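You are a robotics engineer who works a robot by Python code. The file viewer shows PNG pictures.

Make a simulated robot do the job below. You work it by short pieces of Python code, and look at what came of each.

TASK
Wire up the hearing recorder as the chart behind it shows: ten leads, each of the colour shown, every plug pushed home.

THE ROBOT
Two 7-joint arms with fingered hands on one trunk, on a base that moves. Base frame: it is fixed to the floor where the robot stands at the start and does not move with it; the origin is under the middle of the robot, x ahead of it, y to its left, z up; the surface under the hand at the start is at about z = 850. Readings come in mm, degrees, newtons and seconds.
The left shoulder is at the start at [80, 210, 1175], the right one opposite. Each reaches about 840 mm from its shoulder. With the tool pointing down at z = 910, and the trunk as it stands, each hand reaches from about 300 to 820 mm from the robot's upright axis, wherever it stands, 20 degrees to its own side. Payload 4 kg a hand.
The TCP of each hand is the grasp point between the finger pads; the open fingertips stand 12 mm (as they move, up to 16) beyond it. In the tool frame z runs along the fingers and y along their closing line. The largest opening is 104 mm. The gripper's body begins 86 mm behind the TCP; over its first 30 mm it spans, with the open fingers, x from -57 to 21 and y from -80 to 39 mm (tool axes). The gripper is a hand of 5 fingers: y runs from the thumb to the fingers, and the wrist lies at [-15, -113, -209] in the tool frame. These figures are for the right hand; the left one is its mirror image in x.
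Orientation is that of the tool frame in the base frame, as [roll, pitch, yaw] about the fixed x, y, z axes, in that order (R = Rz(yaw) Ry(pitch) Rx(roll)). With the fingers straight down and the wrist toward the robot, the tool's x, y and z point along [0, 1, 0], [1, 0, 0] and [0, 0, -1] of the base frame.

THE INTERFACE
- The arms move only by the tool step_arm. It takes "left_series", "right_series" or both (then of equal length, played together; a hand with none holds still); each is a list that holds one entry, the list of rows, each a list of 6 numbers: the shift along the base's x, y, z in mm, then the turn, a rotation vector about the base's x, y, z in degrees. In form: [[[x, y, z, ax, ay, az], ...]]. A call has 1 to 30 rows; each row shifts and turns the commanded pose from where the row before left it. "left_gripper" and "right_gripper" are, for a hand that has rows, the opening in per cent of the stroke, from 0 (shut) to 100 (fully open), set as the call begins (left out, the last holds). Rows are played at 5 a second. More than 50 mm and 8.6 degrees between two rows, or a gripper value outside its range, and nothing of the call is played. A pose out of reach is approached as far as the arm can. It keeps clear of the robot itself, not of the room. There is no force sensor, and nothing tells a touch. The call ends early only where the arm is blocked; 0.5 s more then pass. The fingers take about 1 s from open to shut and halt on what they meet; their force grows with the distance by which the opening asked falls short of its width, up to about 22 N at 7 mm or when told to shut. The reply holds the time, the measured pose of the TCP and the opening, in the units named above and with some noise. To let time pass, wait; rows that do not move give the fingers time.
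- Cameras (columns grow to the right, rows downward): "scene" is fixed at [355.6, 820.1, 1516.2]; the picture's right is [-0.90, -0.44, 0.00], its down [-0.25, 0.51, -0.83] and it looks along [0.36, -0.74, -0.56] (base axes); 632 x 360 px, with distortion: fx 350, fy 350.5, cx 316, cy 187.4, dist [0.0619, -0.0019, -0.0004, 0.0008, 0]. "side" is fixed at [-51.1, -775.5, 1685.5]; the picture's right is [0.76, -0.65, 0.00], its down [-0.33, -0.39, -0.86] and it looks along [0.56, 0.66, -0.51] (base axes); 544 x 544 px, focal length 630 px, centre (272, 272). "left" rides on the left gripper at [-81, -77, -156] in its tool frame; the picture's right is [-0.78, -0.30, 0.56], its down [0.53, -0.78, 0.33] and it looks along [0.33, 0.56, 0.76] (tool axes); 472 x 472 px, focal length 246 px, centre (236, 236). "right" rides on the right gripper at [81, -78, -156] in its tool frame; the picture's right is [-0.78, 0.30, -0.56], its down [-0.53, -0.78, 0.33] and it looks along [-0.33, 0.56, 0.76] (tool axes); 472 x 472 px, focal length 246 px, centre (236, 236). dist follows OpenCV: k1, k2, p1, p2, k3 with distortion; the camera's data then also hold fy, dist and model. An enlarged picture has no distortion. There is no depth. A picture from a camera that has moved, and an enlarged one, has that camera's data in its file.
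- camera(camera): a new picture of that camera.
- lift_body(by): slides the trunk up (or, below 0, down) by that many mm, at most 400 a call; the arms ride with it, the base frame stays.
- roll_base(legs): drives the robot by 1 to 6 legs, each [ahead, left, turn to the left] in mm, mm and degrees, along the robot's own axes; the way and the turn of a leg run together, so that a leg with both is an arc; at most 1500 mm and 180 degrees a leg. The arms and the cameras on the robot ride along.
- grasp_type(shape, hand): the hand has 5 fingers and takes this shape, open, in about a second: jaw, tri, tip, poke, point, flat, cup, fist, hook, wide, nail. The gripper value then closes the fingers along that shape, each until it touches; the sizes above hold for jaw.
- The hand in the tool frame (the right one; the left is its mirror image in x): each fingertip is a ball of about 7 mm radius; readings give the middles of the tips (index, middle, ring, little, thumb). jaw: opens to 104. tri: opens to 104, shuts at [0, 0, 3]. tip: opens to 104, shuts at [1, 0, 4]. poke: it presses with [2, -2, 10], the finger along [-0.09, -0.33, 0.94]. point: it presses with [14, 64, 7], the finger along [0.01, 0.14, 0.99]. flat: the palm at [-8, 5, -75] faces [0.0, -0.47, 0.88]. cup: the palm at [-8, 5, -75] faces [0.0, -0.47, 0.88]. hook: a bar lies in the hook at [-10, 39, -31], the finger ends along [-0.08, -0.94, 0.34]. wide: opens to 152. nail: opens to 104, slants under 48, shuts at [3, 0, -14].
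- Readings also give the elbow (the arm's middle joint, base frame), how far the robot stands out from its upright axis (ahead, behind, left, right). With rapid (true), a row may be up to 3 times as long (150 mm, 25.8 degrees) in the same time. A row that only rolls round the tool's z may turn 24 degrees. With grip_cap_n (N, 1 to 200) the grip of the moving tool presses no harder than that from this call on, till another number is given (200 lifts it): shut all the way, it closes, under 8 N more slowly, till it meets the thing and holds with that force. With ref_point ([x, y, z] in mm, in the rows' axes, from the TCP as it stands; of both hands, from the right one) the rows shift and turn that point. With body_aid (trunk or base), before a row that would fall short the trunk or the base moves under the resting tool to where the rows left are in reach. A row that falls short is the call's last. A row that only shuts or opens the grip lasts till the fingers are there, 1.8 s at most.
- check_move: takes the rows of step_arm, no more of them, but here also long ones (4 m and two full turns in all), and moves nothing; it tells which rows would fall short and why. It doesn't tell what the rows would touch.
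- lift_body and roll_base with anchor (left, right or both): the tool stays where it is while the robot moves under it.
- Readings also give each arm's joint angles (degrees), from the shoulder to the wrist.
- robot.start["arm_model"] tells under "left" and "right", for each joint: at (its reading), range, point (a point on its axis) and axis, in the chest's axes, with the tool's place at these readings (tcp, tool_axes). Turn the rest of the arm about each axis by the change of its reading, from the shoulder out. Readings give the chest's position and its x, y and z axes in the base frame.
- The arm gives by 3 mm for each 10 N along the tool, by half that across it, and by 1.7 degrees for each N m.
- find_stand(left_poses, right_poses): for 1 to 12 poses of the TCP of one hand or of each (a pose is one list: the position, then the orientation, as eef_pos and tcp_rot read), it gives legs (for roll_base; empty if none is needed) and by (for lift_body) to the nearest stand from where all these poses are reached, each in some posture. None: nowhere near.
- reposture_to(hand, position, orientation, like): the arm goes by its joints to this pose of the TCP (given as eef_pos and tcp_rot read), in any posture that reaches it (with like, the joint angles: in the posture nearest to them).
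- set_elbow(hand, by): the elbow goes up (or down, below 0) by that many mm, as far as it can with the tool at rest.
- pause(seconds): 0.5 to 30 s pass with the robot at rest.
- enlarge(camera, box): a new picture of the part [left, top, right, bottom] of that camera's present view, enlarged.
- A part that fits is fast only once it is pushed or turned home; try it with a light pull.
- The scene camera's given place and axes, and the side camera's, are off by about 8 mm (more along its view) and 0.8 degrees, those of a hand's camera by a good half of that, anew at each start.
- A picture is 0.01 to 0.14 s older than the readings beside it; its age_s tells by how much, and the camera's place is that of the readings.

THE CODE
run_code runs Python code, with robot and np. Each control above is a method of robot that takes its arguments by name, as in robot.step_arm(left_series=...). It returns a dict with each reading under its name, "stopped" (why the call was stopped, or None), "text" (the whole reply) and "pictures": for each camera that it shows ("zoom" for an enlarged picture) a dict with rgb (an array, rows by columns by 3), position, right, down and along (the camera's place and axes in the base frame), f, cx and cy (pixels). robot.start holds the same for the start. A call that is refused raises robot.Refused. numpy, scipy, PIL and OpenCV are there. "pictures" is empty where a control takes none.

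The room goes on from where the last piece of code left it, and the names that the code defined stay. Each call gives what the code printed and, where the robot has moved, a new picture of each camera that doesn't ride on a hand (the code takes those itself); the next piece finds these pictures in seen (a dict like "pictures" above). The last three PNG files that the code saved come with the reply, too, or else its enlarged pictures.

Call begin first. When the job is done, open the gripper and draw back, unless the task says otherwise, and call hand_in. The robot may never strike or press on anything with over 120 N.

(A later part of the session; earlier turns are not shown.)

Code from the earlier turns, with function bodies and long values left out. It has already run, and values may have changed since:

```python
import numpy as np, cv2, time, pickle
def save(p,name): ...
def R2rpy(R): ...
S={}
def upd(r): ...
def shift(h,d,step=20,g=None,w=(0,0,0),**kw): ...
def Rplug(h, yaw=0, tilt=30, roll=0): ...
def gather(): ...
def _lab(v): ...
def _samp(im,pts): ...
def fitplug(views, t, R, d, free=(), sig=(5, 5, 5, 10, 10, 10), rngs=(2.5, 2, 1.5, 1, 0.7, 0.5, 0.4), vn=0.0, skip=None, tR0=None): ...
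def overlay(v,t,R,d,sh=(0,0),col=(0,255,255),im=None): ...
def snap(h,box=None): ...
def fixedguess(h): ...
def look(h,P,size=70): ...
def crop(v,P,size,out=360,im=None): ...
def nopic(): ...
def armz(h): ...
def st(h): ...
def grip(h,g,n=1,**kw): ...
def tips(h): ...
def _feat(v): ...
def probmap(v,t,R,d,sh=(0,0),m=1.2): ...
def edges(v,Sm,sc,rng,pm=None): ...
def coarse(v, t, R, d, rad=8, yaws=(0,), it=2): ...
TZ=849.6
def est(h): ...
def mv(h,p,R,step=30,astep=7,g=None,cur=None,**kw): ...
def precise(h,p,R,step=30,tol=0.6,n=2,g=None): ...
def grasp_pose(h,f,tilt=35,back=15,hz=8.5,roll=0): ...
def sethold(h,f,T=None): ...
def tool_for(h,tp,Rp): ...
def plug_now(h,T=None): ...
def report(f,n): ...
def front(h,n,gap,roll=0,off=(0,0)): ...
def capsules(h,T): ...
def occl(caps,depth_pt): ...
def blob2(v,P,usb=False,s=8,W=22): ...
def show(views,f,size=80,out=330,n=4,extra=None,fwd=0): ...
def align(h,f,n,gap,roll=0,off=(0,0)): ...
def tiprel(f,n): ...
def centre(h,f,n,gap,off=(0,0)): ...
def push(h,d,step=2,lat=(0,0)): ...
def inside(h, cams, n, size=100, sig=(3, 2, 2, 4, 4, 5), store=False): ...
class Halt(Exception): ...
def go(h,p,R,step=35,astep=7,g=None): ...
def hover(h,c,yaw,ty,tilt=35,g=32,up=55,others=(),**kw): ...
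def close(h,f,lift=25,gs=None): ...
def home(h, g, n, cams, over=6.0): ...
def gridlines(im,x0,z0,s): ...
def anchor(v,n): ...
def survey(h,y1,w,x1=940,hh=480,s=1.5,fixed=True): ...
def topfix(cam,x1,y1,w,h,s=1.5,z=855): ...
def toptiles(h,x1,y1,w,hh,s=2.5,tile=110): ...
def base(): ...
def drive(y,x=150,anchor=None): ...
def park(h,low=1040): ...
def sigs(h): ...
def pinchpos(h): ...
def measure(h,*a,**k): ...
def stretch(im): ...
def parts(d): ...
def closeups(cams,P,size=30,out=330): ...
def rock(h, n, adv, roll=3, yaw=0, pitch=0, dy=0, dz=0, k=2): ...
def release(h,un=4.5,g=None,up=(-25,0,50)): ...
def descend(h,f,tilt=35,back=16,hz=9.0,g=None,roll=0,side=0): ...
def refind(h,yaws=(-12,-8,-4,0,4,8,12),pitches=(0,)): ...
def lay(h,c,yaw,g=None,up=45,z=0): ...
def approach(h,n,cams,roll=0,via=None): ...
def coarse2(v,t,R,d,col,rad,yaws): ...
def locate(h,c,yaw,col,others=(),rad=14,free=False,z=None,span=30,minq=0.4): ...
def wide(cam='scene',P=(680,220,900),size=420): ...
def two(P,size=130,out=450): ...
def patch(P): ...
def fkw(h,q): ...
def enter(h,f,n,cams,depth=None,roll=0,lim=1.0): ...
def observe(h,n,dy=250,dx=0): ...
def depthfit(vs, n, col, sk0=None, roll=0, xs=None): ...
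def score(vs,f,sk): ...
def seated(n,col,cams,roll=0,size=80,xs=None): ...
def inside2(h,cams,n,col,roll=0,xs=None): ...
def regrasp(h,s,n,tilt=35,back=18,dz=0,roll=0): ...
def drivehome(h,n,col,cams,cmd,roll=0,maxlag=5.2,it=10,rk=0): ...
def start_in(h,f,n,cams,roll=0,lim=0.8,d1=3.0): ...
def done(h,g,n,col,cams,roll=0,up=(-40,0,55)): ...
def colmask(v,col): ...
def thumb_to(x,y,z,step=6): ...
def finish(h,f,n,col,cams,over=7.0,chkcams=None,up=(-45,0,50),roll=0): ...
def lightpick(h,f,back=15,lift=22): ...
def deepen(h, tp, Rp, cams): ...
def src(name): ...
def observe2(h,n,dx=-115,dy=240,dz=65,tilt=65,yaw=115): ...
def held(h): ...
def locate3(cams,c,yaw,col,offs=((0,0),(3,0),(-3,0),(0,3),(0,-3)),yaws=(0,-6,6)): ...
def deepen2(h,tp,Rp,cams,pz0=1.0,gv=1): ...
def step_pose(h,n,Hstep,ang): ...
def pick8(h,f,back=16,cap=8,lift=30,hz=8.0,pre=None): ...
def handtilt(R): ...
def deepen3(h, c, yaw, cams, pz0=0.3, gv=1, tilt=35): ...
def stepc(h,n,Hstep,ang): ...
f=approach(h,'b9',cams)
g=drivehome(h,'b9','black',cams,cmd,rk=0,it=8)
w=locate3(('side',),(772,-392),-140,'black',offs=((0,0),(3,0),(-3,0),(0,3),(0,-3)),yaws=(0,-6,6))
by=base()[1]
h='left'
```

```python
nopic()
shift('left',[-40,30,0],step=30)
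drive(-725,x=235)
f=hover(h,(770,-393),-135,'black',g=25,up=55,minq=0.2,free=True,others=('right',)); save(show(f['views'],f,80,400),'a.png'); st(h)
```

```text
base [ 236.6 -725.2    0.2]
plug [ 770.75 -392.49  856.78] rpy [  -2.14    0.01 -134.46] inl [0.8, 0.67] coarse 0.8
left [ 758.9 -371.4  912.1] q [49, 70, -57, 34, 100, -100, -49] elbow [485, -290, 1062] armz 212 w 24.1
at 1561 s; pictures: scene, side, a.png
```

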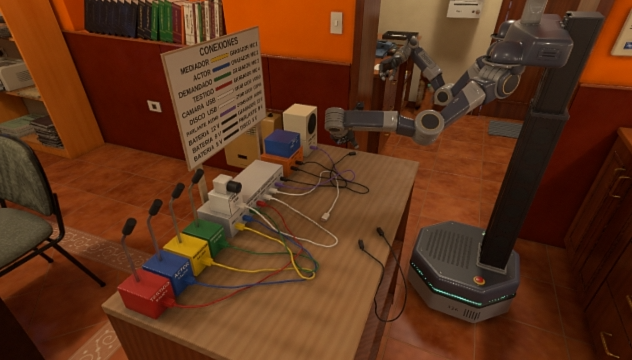

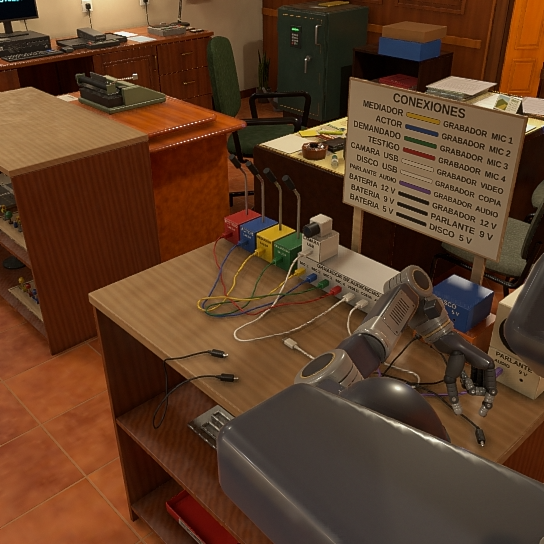

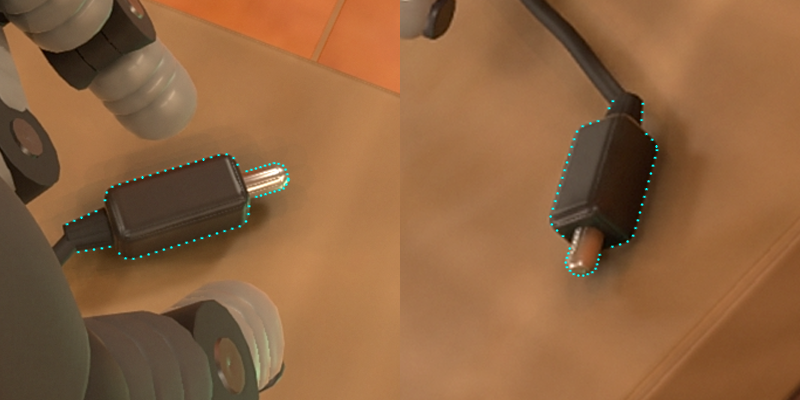

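```python
nopic()
f=pick8(h,f,back=16,lift=35,hz=8.2); f=measure(h,('right',),sig=(2,2,2,4,4,5)); print(R2rpy(f['R'])); save(show(f['views'],f,70,330),'b.png')
go(h,[800,-370,915],Rplug(h,-90,35),step=12,astep=5); go(h,[850,-335,925],Rplug(h,-42,35),step=12,astep=5); upd(robot.pause(seconds=0.5)); held(h)
f=refind(h,yaws=(-8,-4,0,4,8),pitches=(0,-6,6)); f=measure(h,('right','scene'),sig=(2,2,2,4,4,5)); print(R2rpy(f['R'])); save(show(f['views'],f,90,330),'a.png'); st(h)
```

```text
down err [ 0.14  0.12 -1.9 ]
w 15.7
refind [-0.35 -0.78 -0.19] [ 0.1   0.78 -1.  ] [0.53]
moved in hand [ 0.17  0.1  -0.4 ] [ 0.18 -0.13 -0.14] inl [0.53, 0.68] sd [0.23 0.22 0.25 2.2  0.38 0.3 ] anch []
  pinch in plug [-15.77  -0.84   2.4 ]
[  -1.84    0.61 -135.61]
refind [-0.09  0.44 -1.56] [-0.44  4.61  0.9 ] [0.6]
moved in hand [-0.31 -0.43  0.98] [-0.81 -0.86 -0.12] inl [0.56, 0.28, 0.0] sd [0.27 0.34 0.33 2.46 0.68 0.55] anch []
  pinch in plug [-15.63  -0.68   1.92]
[ -3.21   4.31 -42.71]
left [ 849.3 -334.4  924.5] q [66, 51, -63, 86, 35, -61, 65] elbow [395, -302, 980] armz 142 w 15.8
at 1575 s; pictures: scene, side, b.png, a.png
```

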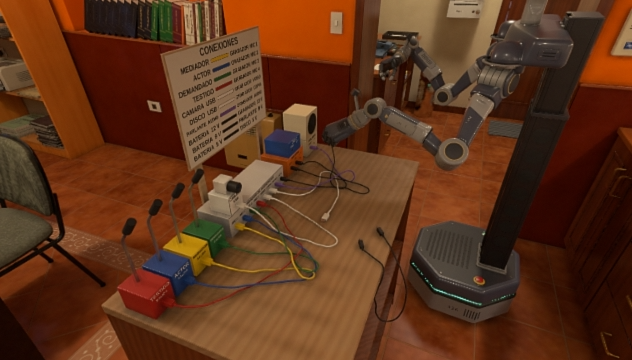

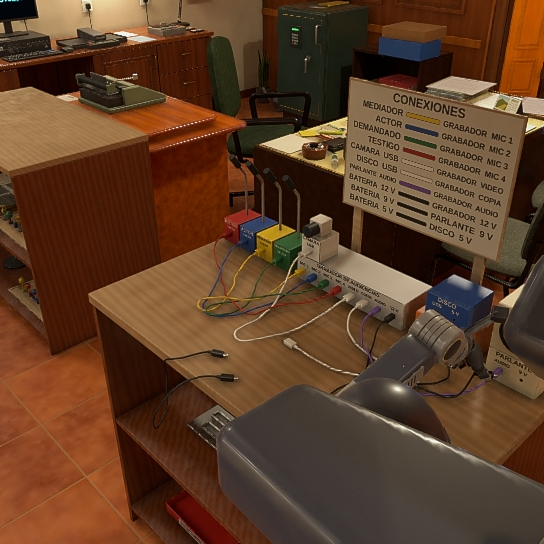

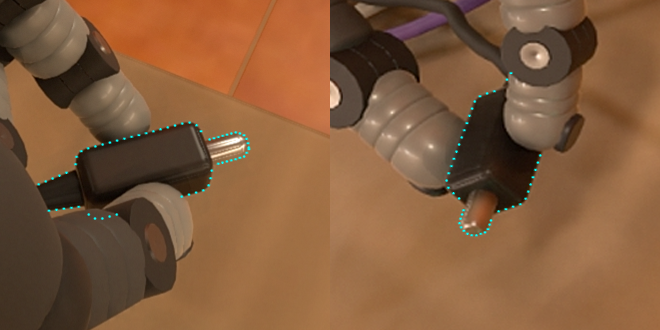

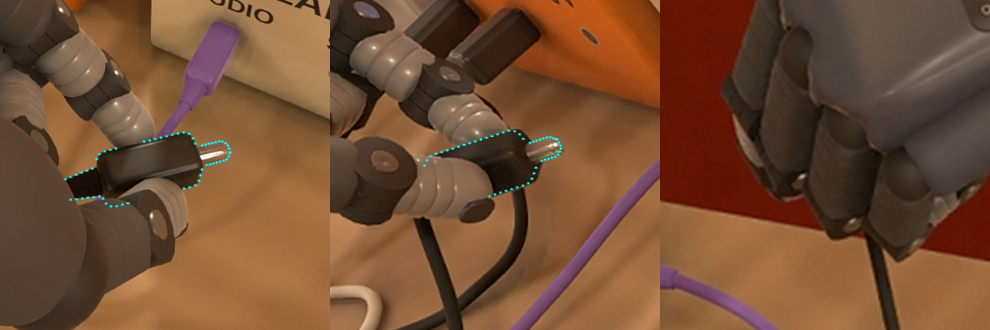

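```python
nopic()
grip(h,1,4,grip_cap_n=200); print(S['left_gripper_width'])
drive(-690,x=170,anchor='left')
go(h,*front(h,'p9',45,0,(0,22)),step=15,astep=5)
observe2('right','p9',dx=-160,dy=300,dz=95)
cams=('right',)
f=approach(h,'p9',cams); save(show(f['views'],f,60,400),'a.png')
```

```text
14.0
base [ 171.6 -689.9   -0.1]
right [ 775.  -670.1  974.5] q [2, 49, -4, 55, 70, -79, 3] elbow [463, -906, 962] armz 112 w 19.0
refind [ 0.65 -0.27 -0.08] [ 0.1   0.15 -1.32] [0.53]
moved in hand [ 0.37  0.73 -1.2 ] [-0.09 -1.58 -0.47] inl [0.49, 0.29] sd [0.19 0.25 0.28 2.12 0.72 0.58] anch [[-0.7, -1.1], [-1.2, -1.0]]
  tip rel [-8.15  0.54 -1.89] face rel [-17.34   0.59  -2.16] rpy rel [ 0.03 -1.64 -0.31]
  pinch in plug [-16.54  -1.65   3.62]
moved in hand [ 0.11  0.03 -0.2 ] [-0.25  0.35 -0.36] inl [0.42, 0.27] sd [0.19 0.27 0.3  2.24 0.59 0.55] anch [[-1.2, -1.5], [-1.5, -0.6]]
  tip rel [-4.41 -0.33 -0.42] face rel [-13.61  -0.3   -0.38] rpy rel [-0.52  0.26 -0.19]
  pinch in plug [-16.66  -1.81   3.71]
left [ 901.  -373.7  886.8] q [16, 61, -55, 46, -6, -81, 132] elbow [492, -393, 1019] armz 169 w 12.6
at 1589 s; pictures: scene, side, a.png
```

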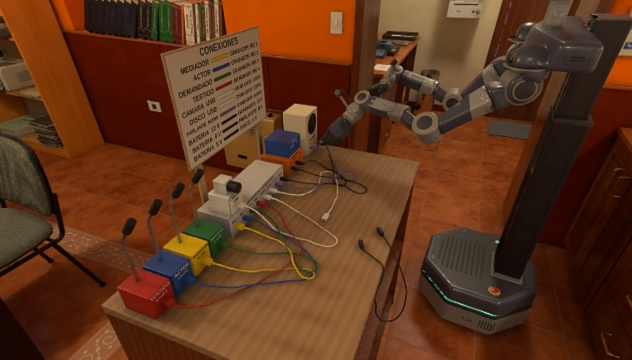

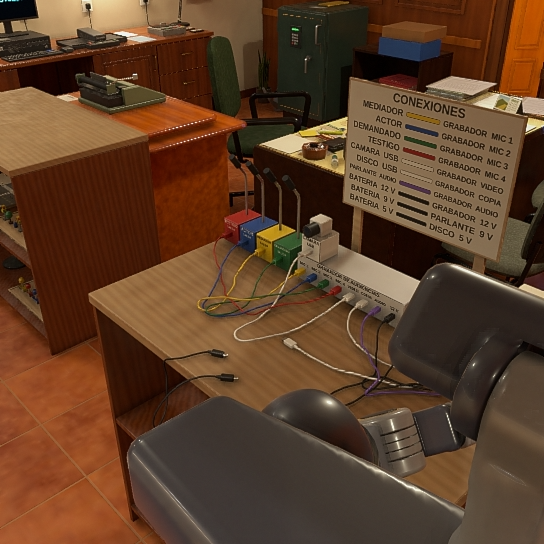

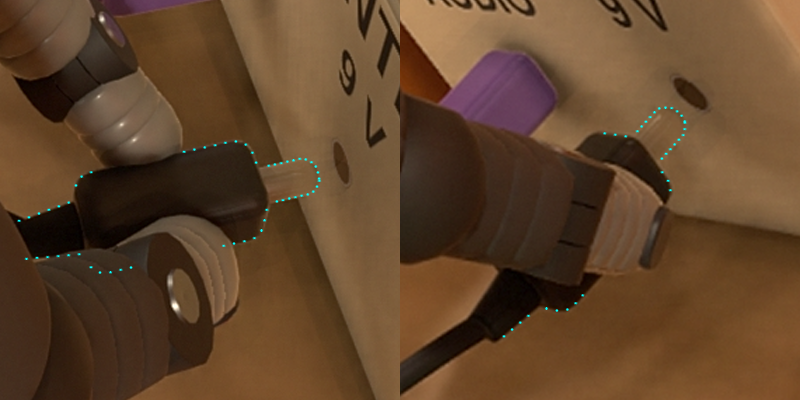

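```python
nopic()
cmd=start_in(h,f,'p9',cams,lim=0.7)
g=inside2(h,cams,'p9','black'); save(show(g['views'],g,55,400),'b.png')
g=drivehome(h,'p9','black',cams,cmd,rk=0,it=8); save(show(g['views'],g,55,400),'a.png')
```

```text
moved in hand [-0.01 -0.03 -0.27] [-0.36 -0.   -0.49] inl [0.4, 0.24] sd [0.19 0.28 0.32 2.24 0.66 0.62] anch [[-0.8, -1.3], [-1.6, -0.8]]
  tip rel [-2.41  0.   -0.25] face rel [-11.61   0.11  -0.22] rpy rel [-0.82  0.22 -0.67]
  pinch in plug [-16.64  -1.94   3.97]
moved in hand [ 0.39 -0.24  0.37] [-0.28  2.32  0.58] inl [0.23, 0.22] w 13.2 hand says face [-8.58  1.17  1.27]
  tip rel [1.01 0.91 1.24] face rel [-8.18  0.92  1.64] rpy rel [-1.13  2.55 -0.09]
face [-8.65  1.22  0.9 ] rpy [-4.02  4.    0.51] hand [-8.58  1.17  1.27] inl [0.26, 0.07] w 13.2
face [-8.67  1.23  0.9 ] rpy [-3.59  4.    0.5 ] hand [-8.58  1.17  1.27] inl [0.25, 0.07] w 13.2
face [-7.01  1.59  0.6 ] rpy [-1.17 -0.13 -0.67] hand [-5.78  1.84 -0.21] inl [0.24, 0.08] w 10.8
face [-5.    0.98  0.5 ] rpy [-5.15 -0.06 -5.3 ] hand [-3.11  2.46  0.75] inl [0.07, 0.13] w 10.8
face [-3.98  1.16  1.07] rpy [-4.8   1.88  1.83] hand [-2.89  0.66  0.33] inl [0.23, 0.13] w 11.5
face [-1.16  0.99  0.85] rpy [-4.14  1.12  0.19] hand [-0.09  0.85 -0.11] inl [0.27, 0.12] w 10.9
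face [-0.62  0.88  0.49] rpy [-1.9   0.31 -0.42] hand [ 0.8   0.49 -0.01] inl [0.23, 0.1] w 10.9
lag 4.3
at 1604 s; pictures: scene, side, b.png, a.png
```

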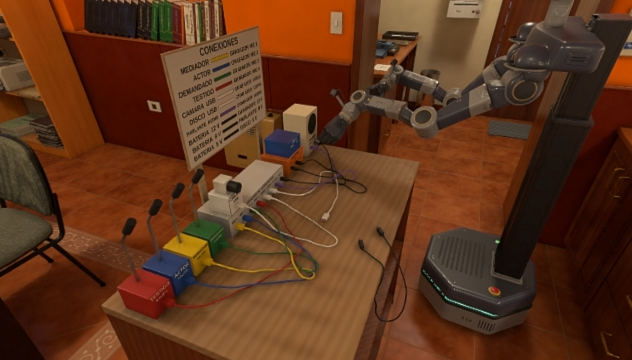

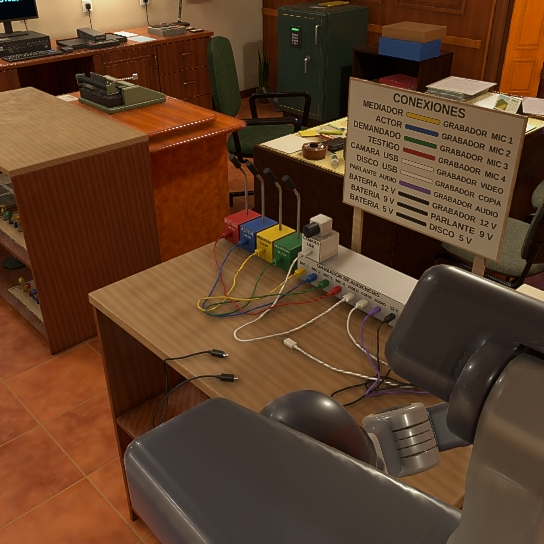

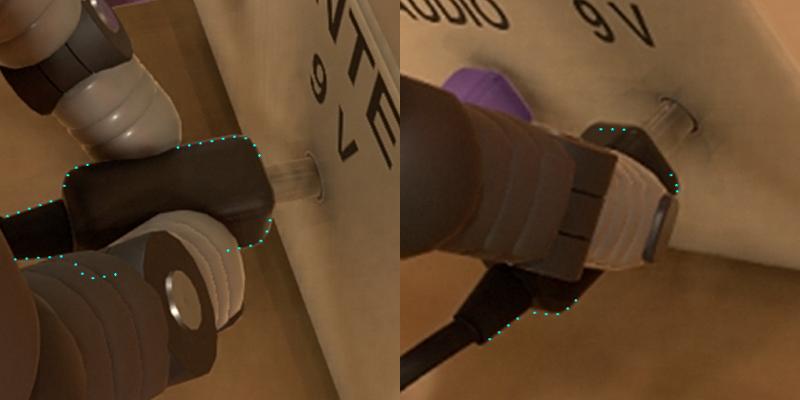

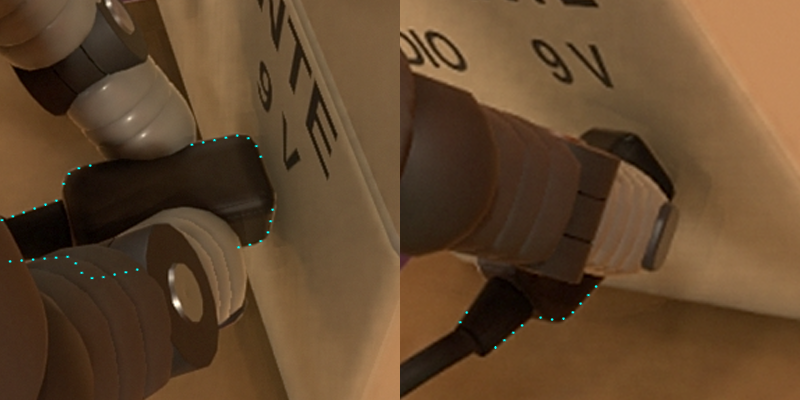

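```python
nopic()
c0=g['cmd']; push(h,1.5,step=1); g=inside2(h,cams,'p9','black'); g['cmd']=c0+1.5
s=done(h,g,'p9','black',('right','scene'),up=(-60,0,80))
```

```text
face [-0.46  0.83  0.72] rpy [-4.5   1.99  1.04] hand [ 1.39  0.53 -0.3 ] inl [0.27, 0.07] w 10.9
p9 face rel [-0.43  1.06  0.61] rpy [ 1.17 -0.09 -0.27] inl [0.59, 0.54]
at 1611 s; pictures: scene, side, a.png
```

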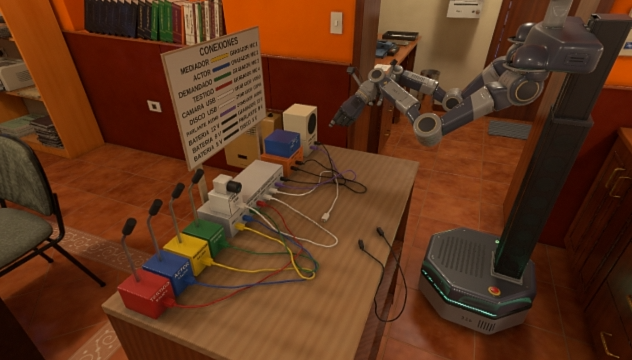

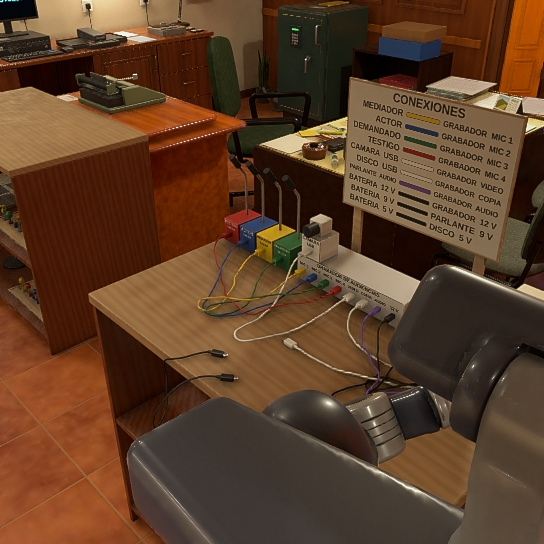

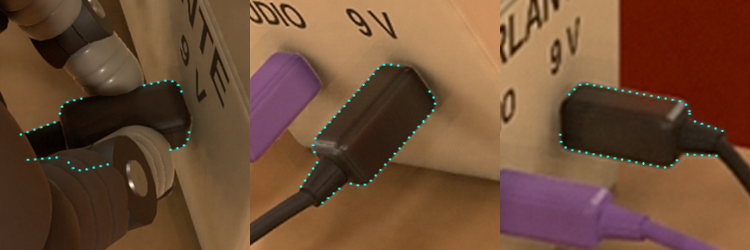

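```python
nopic()
shift(h,[-70,0,50],step=30); shift('right',[-70,-60,60],step=30)
drive(-690,x=60); drive(-270,x=30)
go(h,[560,60,990],Rplug(h,-45,35),step=30)
f=hover(h,(525,35),-50,'black',g=25,up=55,minq=0.25,others=('scene',)); save(show(f['views'],f,90,400),'a.png'); st(h)
```

```text
base [  55.8 -689.9   -0. ]
base [  31.3 -262.5   -0.5]
plug [523.74  34.   856.01] rpy [ -0.36   0.45 -48.49] inl [0.79, 0.57] coarse 0.81
left [501.3  23.2 914.1] q [93, 20, -75, 122, 25, -76, 48] elbow [91, 41, 890] armz 999 w 26.1
at 1623 s; pictures: scene, side, a.png
```

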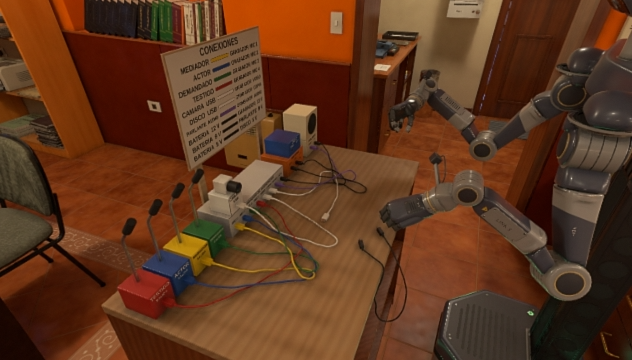

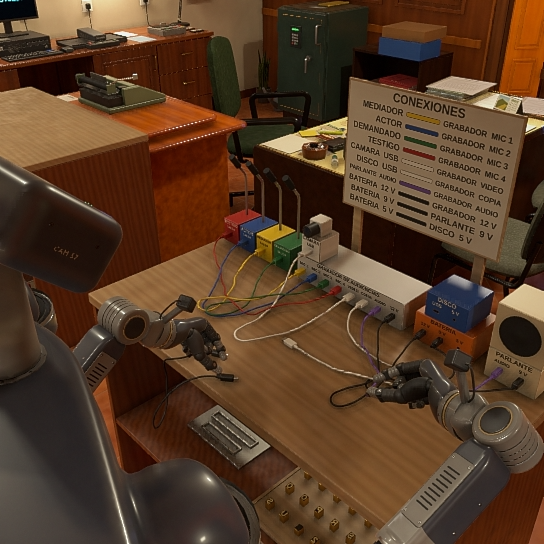

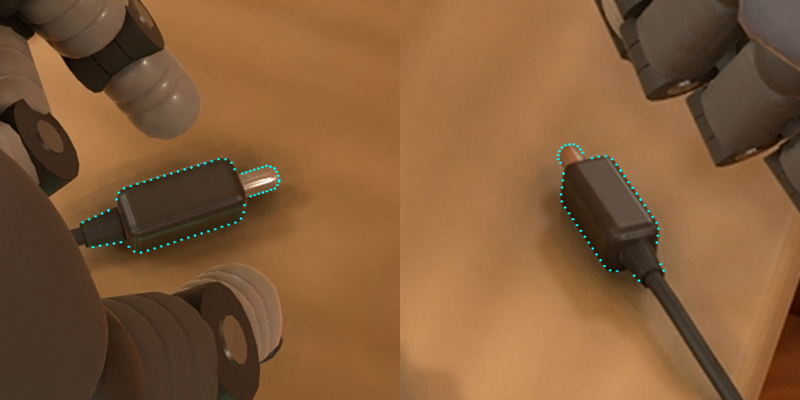

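```python
nopic()
f=pick8(h,f,back=16,lift=45,hz=8.2); 
go(h,[590,10,925],Rplug(h,-60,35),step=12); upd(robot.set_elbow(hand=h,by=120.0)); st(h); upd(robot.pause(seconds=0.5)); held(h)
f=refind(h,yaws=(-8,-4,0,4,8),pitches=(0,-6,6)); f=measure(h,('right','scene','side'),sig=(2,2,2,4,4,5)); print(R2rpy(f['R'])); save(show(f['views'],f,70,280),'a.png')
```

```text
down err [ 1.02  0.02 -1.72]
w 8.0
refind [1.16 0.56 0.08] [-0.39 -0.99  0.05] [0.62]
left [588.9  11.2 926.8] q [76, 64, -88, 104, 46, -51, 74] elbow [164, 213, 1044] armz 239 w 9.6
refind [-0.3  -0.14  1.62] [-0.79 -5.43  1.08] [0.6]
moved in hand [ 0.26  0.61 -1.76] [-1.69  1.24  0.54] inl [0.62, 0.38, 0.0, 0.49] sd [0.21 0.28 0.29 2.36 0.61 0.55] anch []
  pinch in plug [-16.76  -0.34   4.16]
[ -3.3   -4.33 -57.88]
at 1636 s; pictures: scene, side, a.png
```

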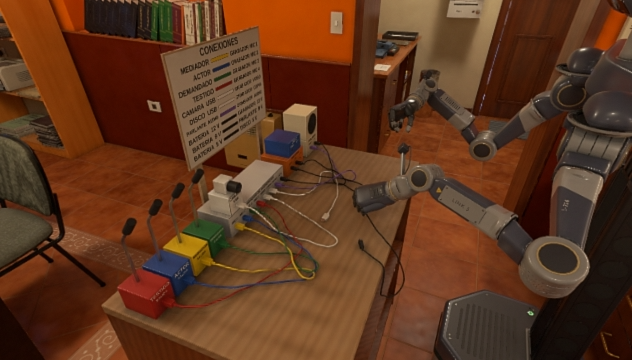

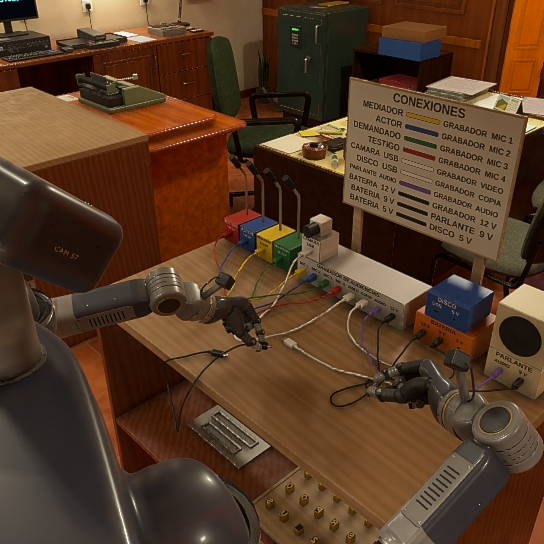

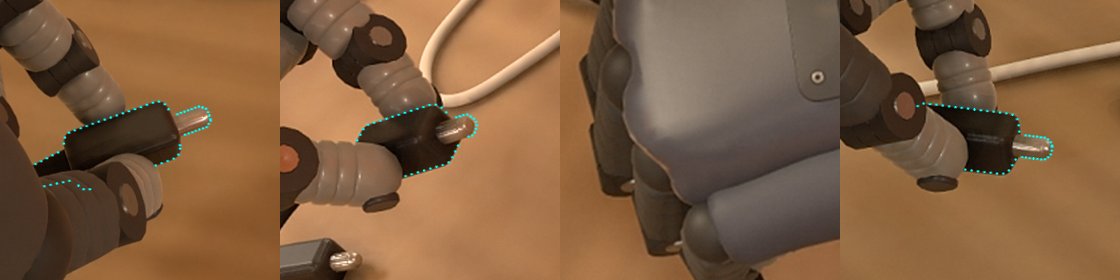

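```python
nopic()
w=locate3(('side','scene'),(700,34),97,'white',offs=((0,0),(3,0),(-3,0),(0,3),(0,-3),(-4,4)),yaws=(0,-6,6)); save(show(w['views'],w,90,330),'b.png')
if w['inl'][0]>0.4:
    yaw=R2rpy(w['R'])[2]-180
    go(h,[670,30,915],Rplug(h,yaw,35),step=12,astep=5)
    f=deepen3(h,np.array([w['c'][0],w['c'][1],TZ+10+6.25]),yaw,('right','side'),pz0=1.0); st(h)
```

```text
plug [698.03  37.2  854.66] rpy [ 0.36 -0.16 90.9 ] inl [0.87, 0.62]
refind [-0.31  0.01 -0.02] [0.11 0.04 0.21] [0.61]
moved in hand [-0.06 -0.35 -0.15] [ 0.   -0.06 -0.2 ] inl [0.58, 0.48, 0.65] sd [0.25 0.23 0.29 2.02 0.69 0.53] anch []
  pinch in plug [-16.4    0.01   4.33]
pitch -4.5 pinch 4.3 move [-0.04  0.33 -5.29]
refind [0.22 2.09 0.08] [-0.64  0.76  2.59] [0.57]
moved in hand [-0.33 -1.29 -0.38] [-0.01 -0.03  0.02] inl [0.09, 0.37, 0.55] sd [0.24 0.25 0.29 2.33 0.86 0.84] anch []
  pinch in plug [-16.27   0.33   2.25]
resting rpy [ -0.63   0.74 -86.5 ]
refind [-0.06 -0.06  0.11] [-0.63  0.04 -1.65] [0.58]
moved in hand [ 0.12  0.04 -0.44] [-0.5  -1.06 -0.8 ] inl [0.58, 0.66, 0.66] sd [0.23 0.22 0.27 1.86 0.57 0.48] anch []
  pinch in plug [-16.82  -0.77   0.59]
[ -1.85  -0.28 -88.86] hand tilt 34.83740438792314
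left [693.4  38.5 884.1] q [52, 66, -73, 51, 101, -51, -9] elbow [269, 170, 1045] armz 191 w 8.3
at 1650 s; pictures: scene, side, b.png, a.png
```

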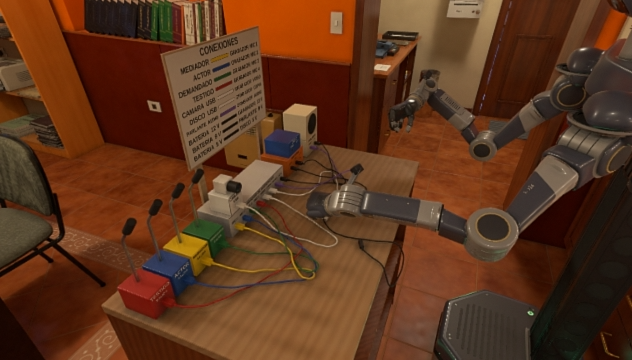

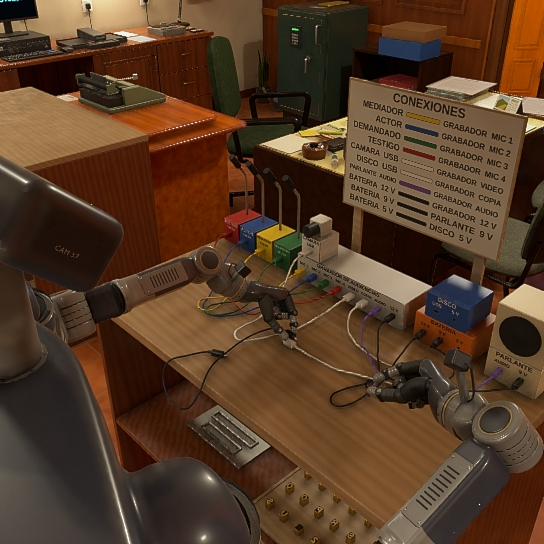

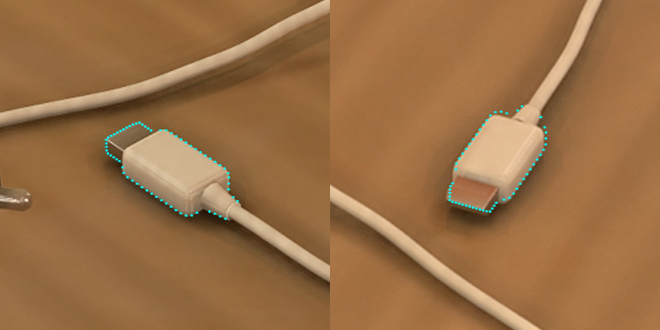

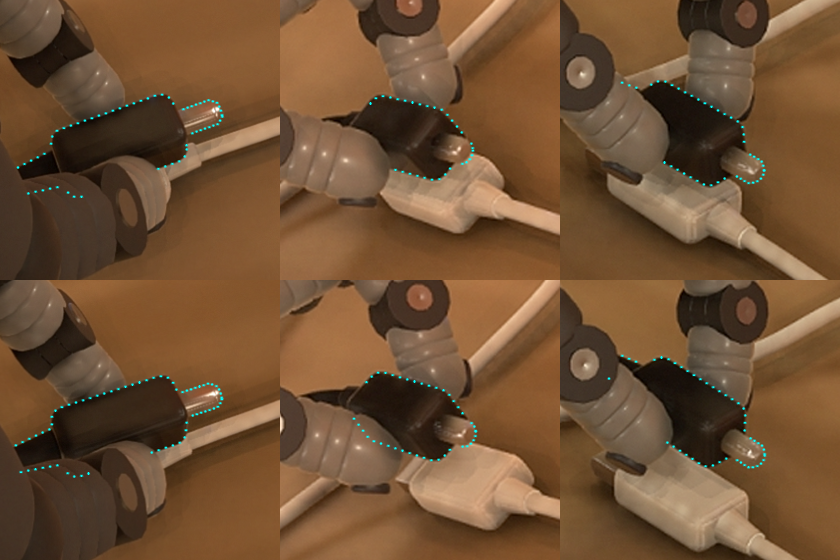

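```python
nopic()
shift(h,[-10,0,60],step=15); go(h,[670,20,965],Rplug(h,-20,35),step=15,astep=6)
drive(-400,x=70); held(h); save(topfix('scene',800,300,500,400,1.4),'b.png')
drive(-540,x=150); held(h); st(h); st('right'); save(topfix('scene',950,250,650,520,1.4),'a.png')
```

```text
base [  73.2 -399.8   -0. ]
base [ 150.9 -544.9    0.1]
left [ 783.8 -253.6  967.6] q [48, 74, -84, 91, 26, -83, 125] elbow [408, -104, 1090] armz 244 w 8.1
right [ 683.6 -582.9 1034.8] q [9, 42, -2, 79, 71, -93, 16] elbow [414, -782, 935] armz 94 w 19.0
at 1659 s; pictures: scene, side, b.png, a.png
```

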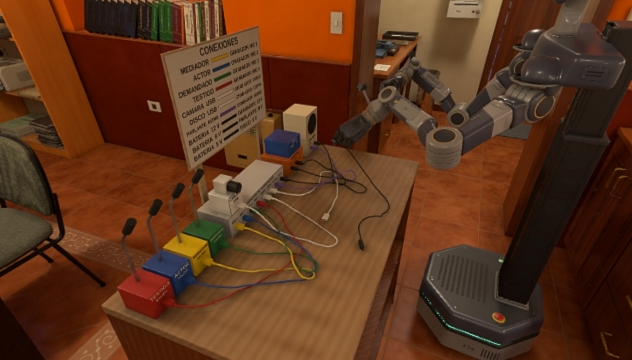

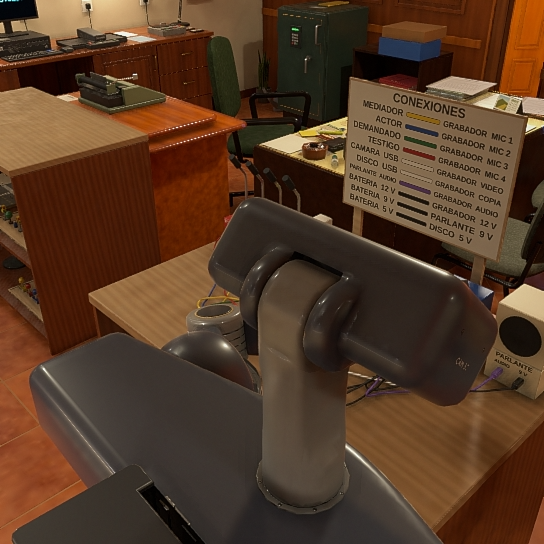

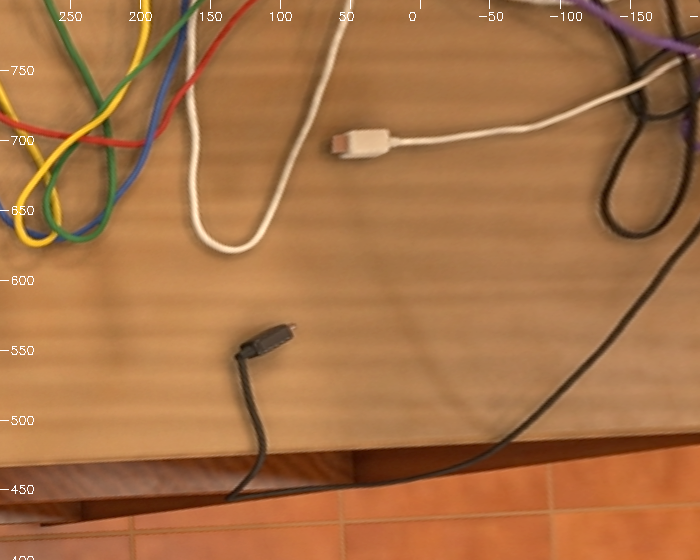

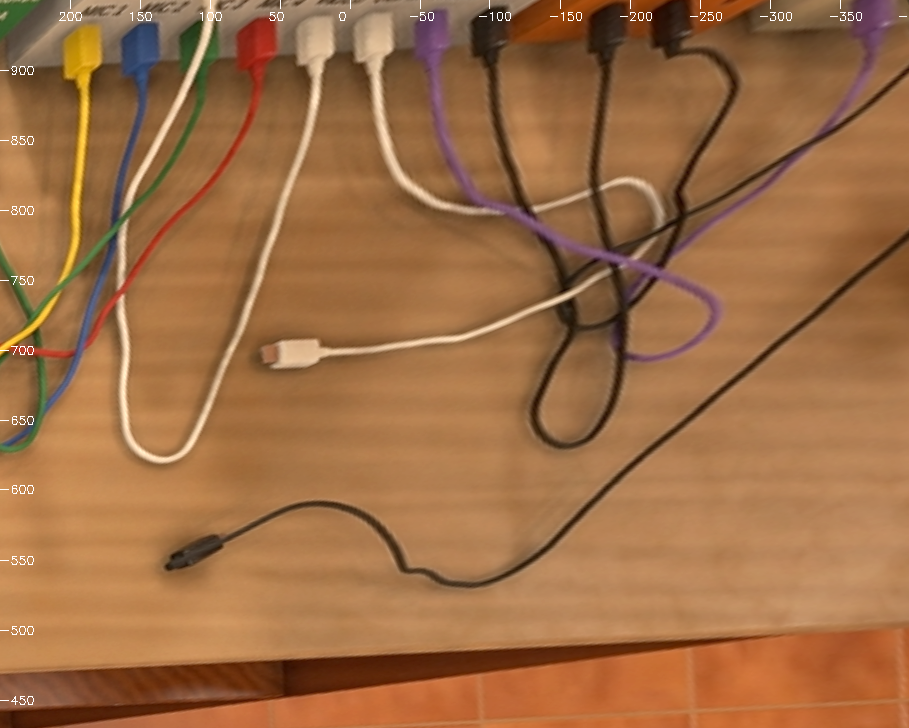

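```python
nopic()
go(h,*front(h,'b5',40,0,(0,28)),step=15,astep=5)
observe2('right','b5',dx=-160,dy=300,dz=100)
cams=('right',)
f=approach(h,'b5',cams); save(show(f['views'],f,70,400),'a.png')
```

```text
right [ 767.8 -531.4  980.1] q [2, 52, -3, 50, 70, -80, 1] elbow [455, -764, 974] armz 124 w 19.0
refind [ 0.29 -0.3  -0.  ] [ 0.01 -0.09  0.21] [0.49]
moved in hand [-0.94 -0.69 -0.02] [ 0.5   0.93 -3.83] inl [0.65, 0.32] sd [0.18 0.25 0.28 2.14 1.38 0.91] anch [[-1.2, -1.0], [-0.1, -0.1]]
  tip rel [-9.1  -2.08 -1.1 ] face rel [-18.28  -1.49  -0.91] rpy rel [ 0.28  1.16 -3.65]
  pinch in plug [-16.15  -0.8    0.38]
moved in hand [ 0.14  0.41 -0.96] [-0.39 -0.24 -0.69] inl [0.51, 0.23] sd [0.19 0.27 0.31 2.29 0.7  0.61] anch [[-1.0, -1.1], [-0.1, -0.1]]
  tip rel [-4.91 -0.52 -0.27] face rel [-14.11  -0.41  -0.3 ] rpy rel [-0.65 -0.16 -0.65]
  pinch in plug [-16.28  -1.42   1.41]
left [ 895.1 -233.5  885.2] q [15, 73, -82, 37, 20, -78, 139] elbow [500, -241, 1078] armz 188 w 7.8
at 1667 s; pictures: scene, side, a.png
```

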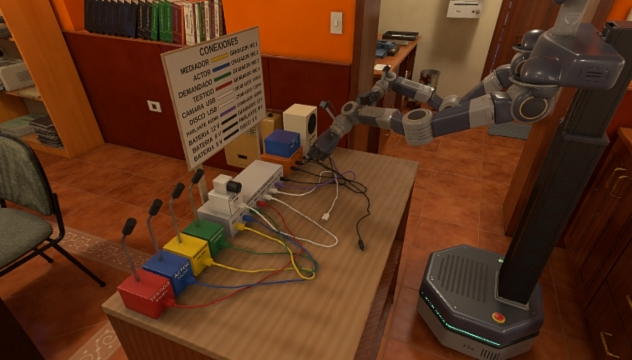

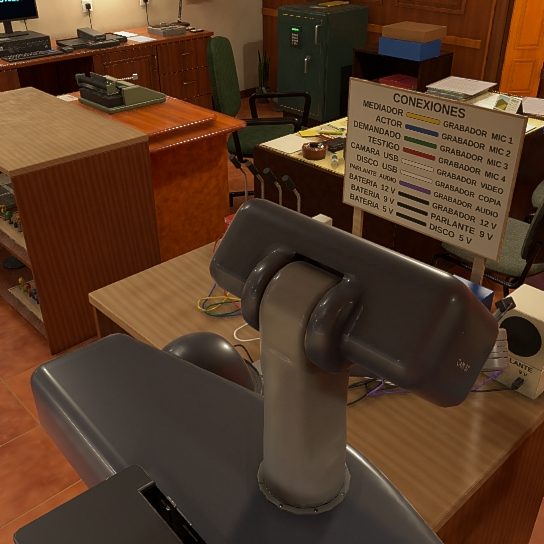

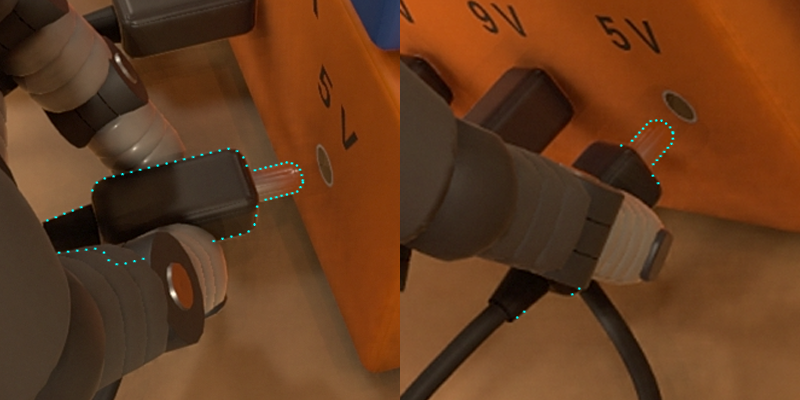

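```python
nopic()
cmd=start_in(h,f,'b5',cams,lim=0.7)
g=inside2(h,cams,'b5','black'); save(show(g['views'],g,55,400),'b.png')
g=drivehome(h,'b5','black',cams,cmd,rk=0,it=8); save(show(g['views'],g,55,400),'a.png')
```

```text
moved in hand [ 0.07  0.03 -0.11] [-0.18  0.2   0.05] inl [0.39, 0.14] sd [0.2  0.28 0.3  2.34 0.78 0.76] anch [[-0.9, -1.0], [-0.2, -0.1]]
  tip rel [-2.52  0.96  0.39] face rel [-11.72   1.06   0.38] rpy rel [-0.81 -0.06 -0.62]
  pinch in plug [-16.35  -1.44   1.45]
  no anchor left [8.5 9.7]
moved in hand [ 0.16  0.38 -0.97] [-0.23 -0.3  -0.99] inl [0.38, 0.13] sd [0.21 0.29 0.32 2.49 0.8  0.82] anch [None, [-0.1, -0.0]]
  tip rel [-2.52  1.51 -0.81] face rel [-11.71   1.77  -0.87] rpy rel [-0.97 -0.38 -1.6 ]
  pinch in plug [-16.46  -2.12   2.5 ]
moved in hand [-0.1  -0.42  0.85] [-0.04 -0.14  0.3 ] inl [0.4, 0.24] sd [0.18 0.29 0.3  2.36 0.78 0.77] anch [[-0.7, 0.1], [0.1, -0.2]]
  tip rel [-2.21 -1.3  -0.17] face rel [-11.41  -1.08  -0.26] rpy rel [-1.08 -0.5  -1.34]
  pinch in plug [-16.37  -1.61   1.69]
  no anchor left [ 8.9 10.3]
moved in hand [ 0.69  0.28 -0.75] [ 0.13 -0.41 -0.92] inl [0.34, 0.26] sd [0.2  0.29 0.3  2.43 0.77 0.82] anch [None, [-0.0, -0.2]]
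  tip rel [-1.19  1.07 -0.12] face rel [-10.38   1.43  -0.28] rpy rel [-0.93 -0.95 -2.23]
  pinch in plug [-17.01  -2.17   2.57]
  no anchor left [ 9.9 13.9]
moved in hand [-0.67  0.02  0.06] [-0.19  1.87  1.41] inl [0.41, 0.12] sd [0.2  0.29 0.3  2.43 0.82 0.86] anch [None, [-0.1, -0.1]]
  tip rel [-3.29  0.14 -0.03] face rel [-12.49   0.27   0.12] rpy rel [-1.06  0.94 -0.82]
  pinch in plug [-16.46  -1.79   1.97]
moved in hand [-0.31  1.37 -1.28] [-0.43  1.52  0.31] inl [0.32, 0.09] w 6.6 hand says face [-6.2   0.4   0.69]
  tip rel [ 2.68  1.68 -1.01] face rel [-6.51  1.74 -0.61] rpy rel [-1.53  2.51 -0.41]
face [-6.62  1.18  0.37] rpy [-0.65  0.46 -1.63] hand [-6.2   0.4   0.69] inl [0.3, 0.05] w 6.6
face [-6.63  1.18  0.37] rpy [-0.62  0.46 -1.65] hand [-6.2   0.4   0.69] inl [0.3, 0.05] w 6.6
face [-5.6   1.22  0.4 ] rpy [-1.01 -0.48 -3.19] hand [-4.48  0.36  0.96] inl [0.3, 0.0] w 6.6
face [-2.25  0.83  0.77] rpy [-1.15  3.06  1.06] hand [-1.26 -0.51  0.88] inl [0.29, 0.02] w 6.6
face [-0.12  0.82  0.41] rpy [-0.62  1.56  1.09] hand [ 1.52  0.31 -1.  ] inl [0.34, 0.08] w 6.6
face [0.05 0.96 0.32] rpy [-0.48 -1.17 -0.97] hand [ 2.26  0.18 -0.33] inl [0.34, 0.12] w 6.6
lag 4.5
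at 1685 s; pictures: scene, side, b.png, a.png
```

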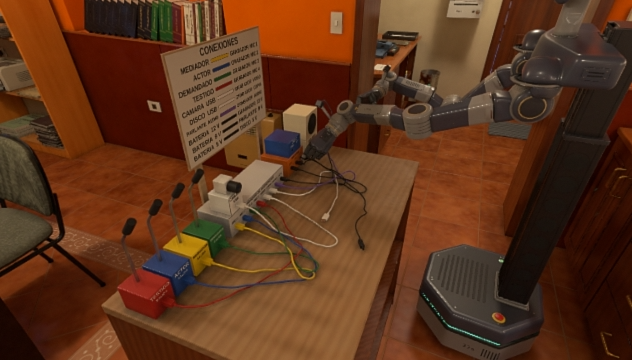

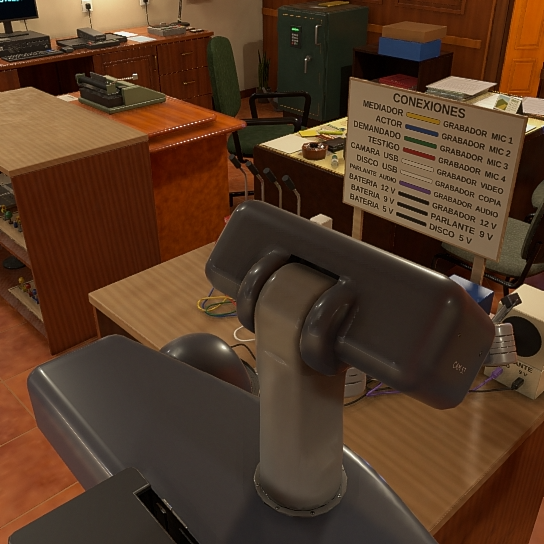

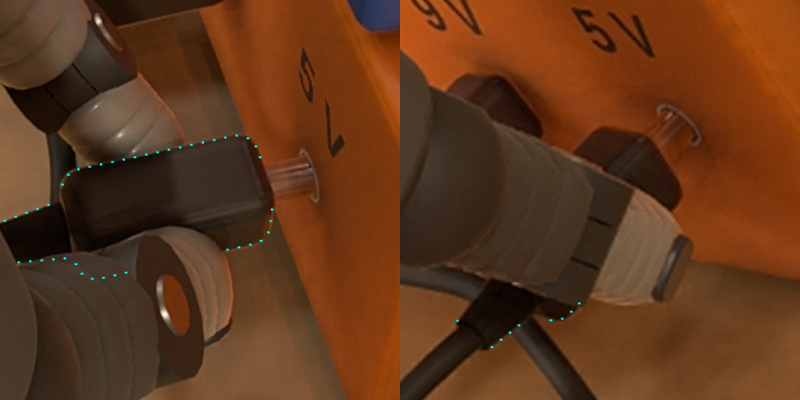

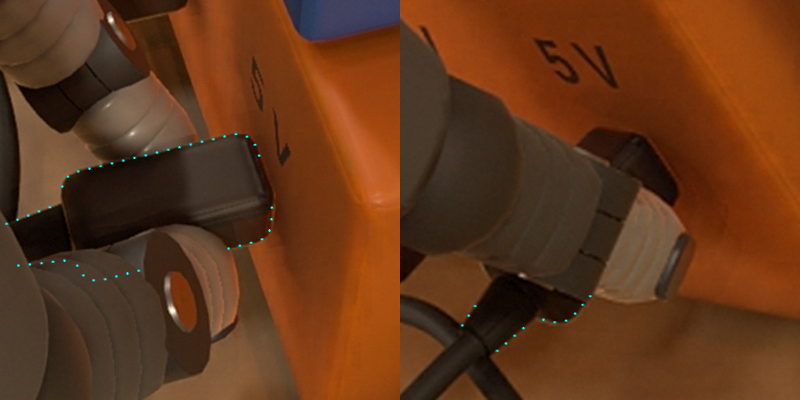

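```python
nopic()
s=done(h,g,'b5','black',('right','scene'),up=(-70,0,90))
shift(h,[-60,0,40],step=30); shift('right',[-70,-50,60],step=30)
a=topfix('scene',950,250,600,480,1.4); P=np.array([556,110,856.]); b=crop(look('scene',P,130),P,130,672)
save(a,'b.png'); save(b,'c.png')
```

```text
b5 face rel [-0.3   0.74  0.58] rpy [ 4.21  0.02 -0.46] inl [0.59, 0.53]
at 1694 s; pictures: scene, side, a.png, b.png, c.png
```

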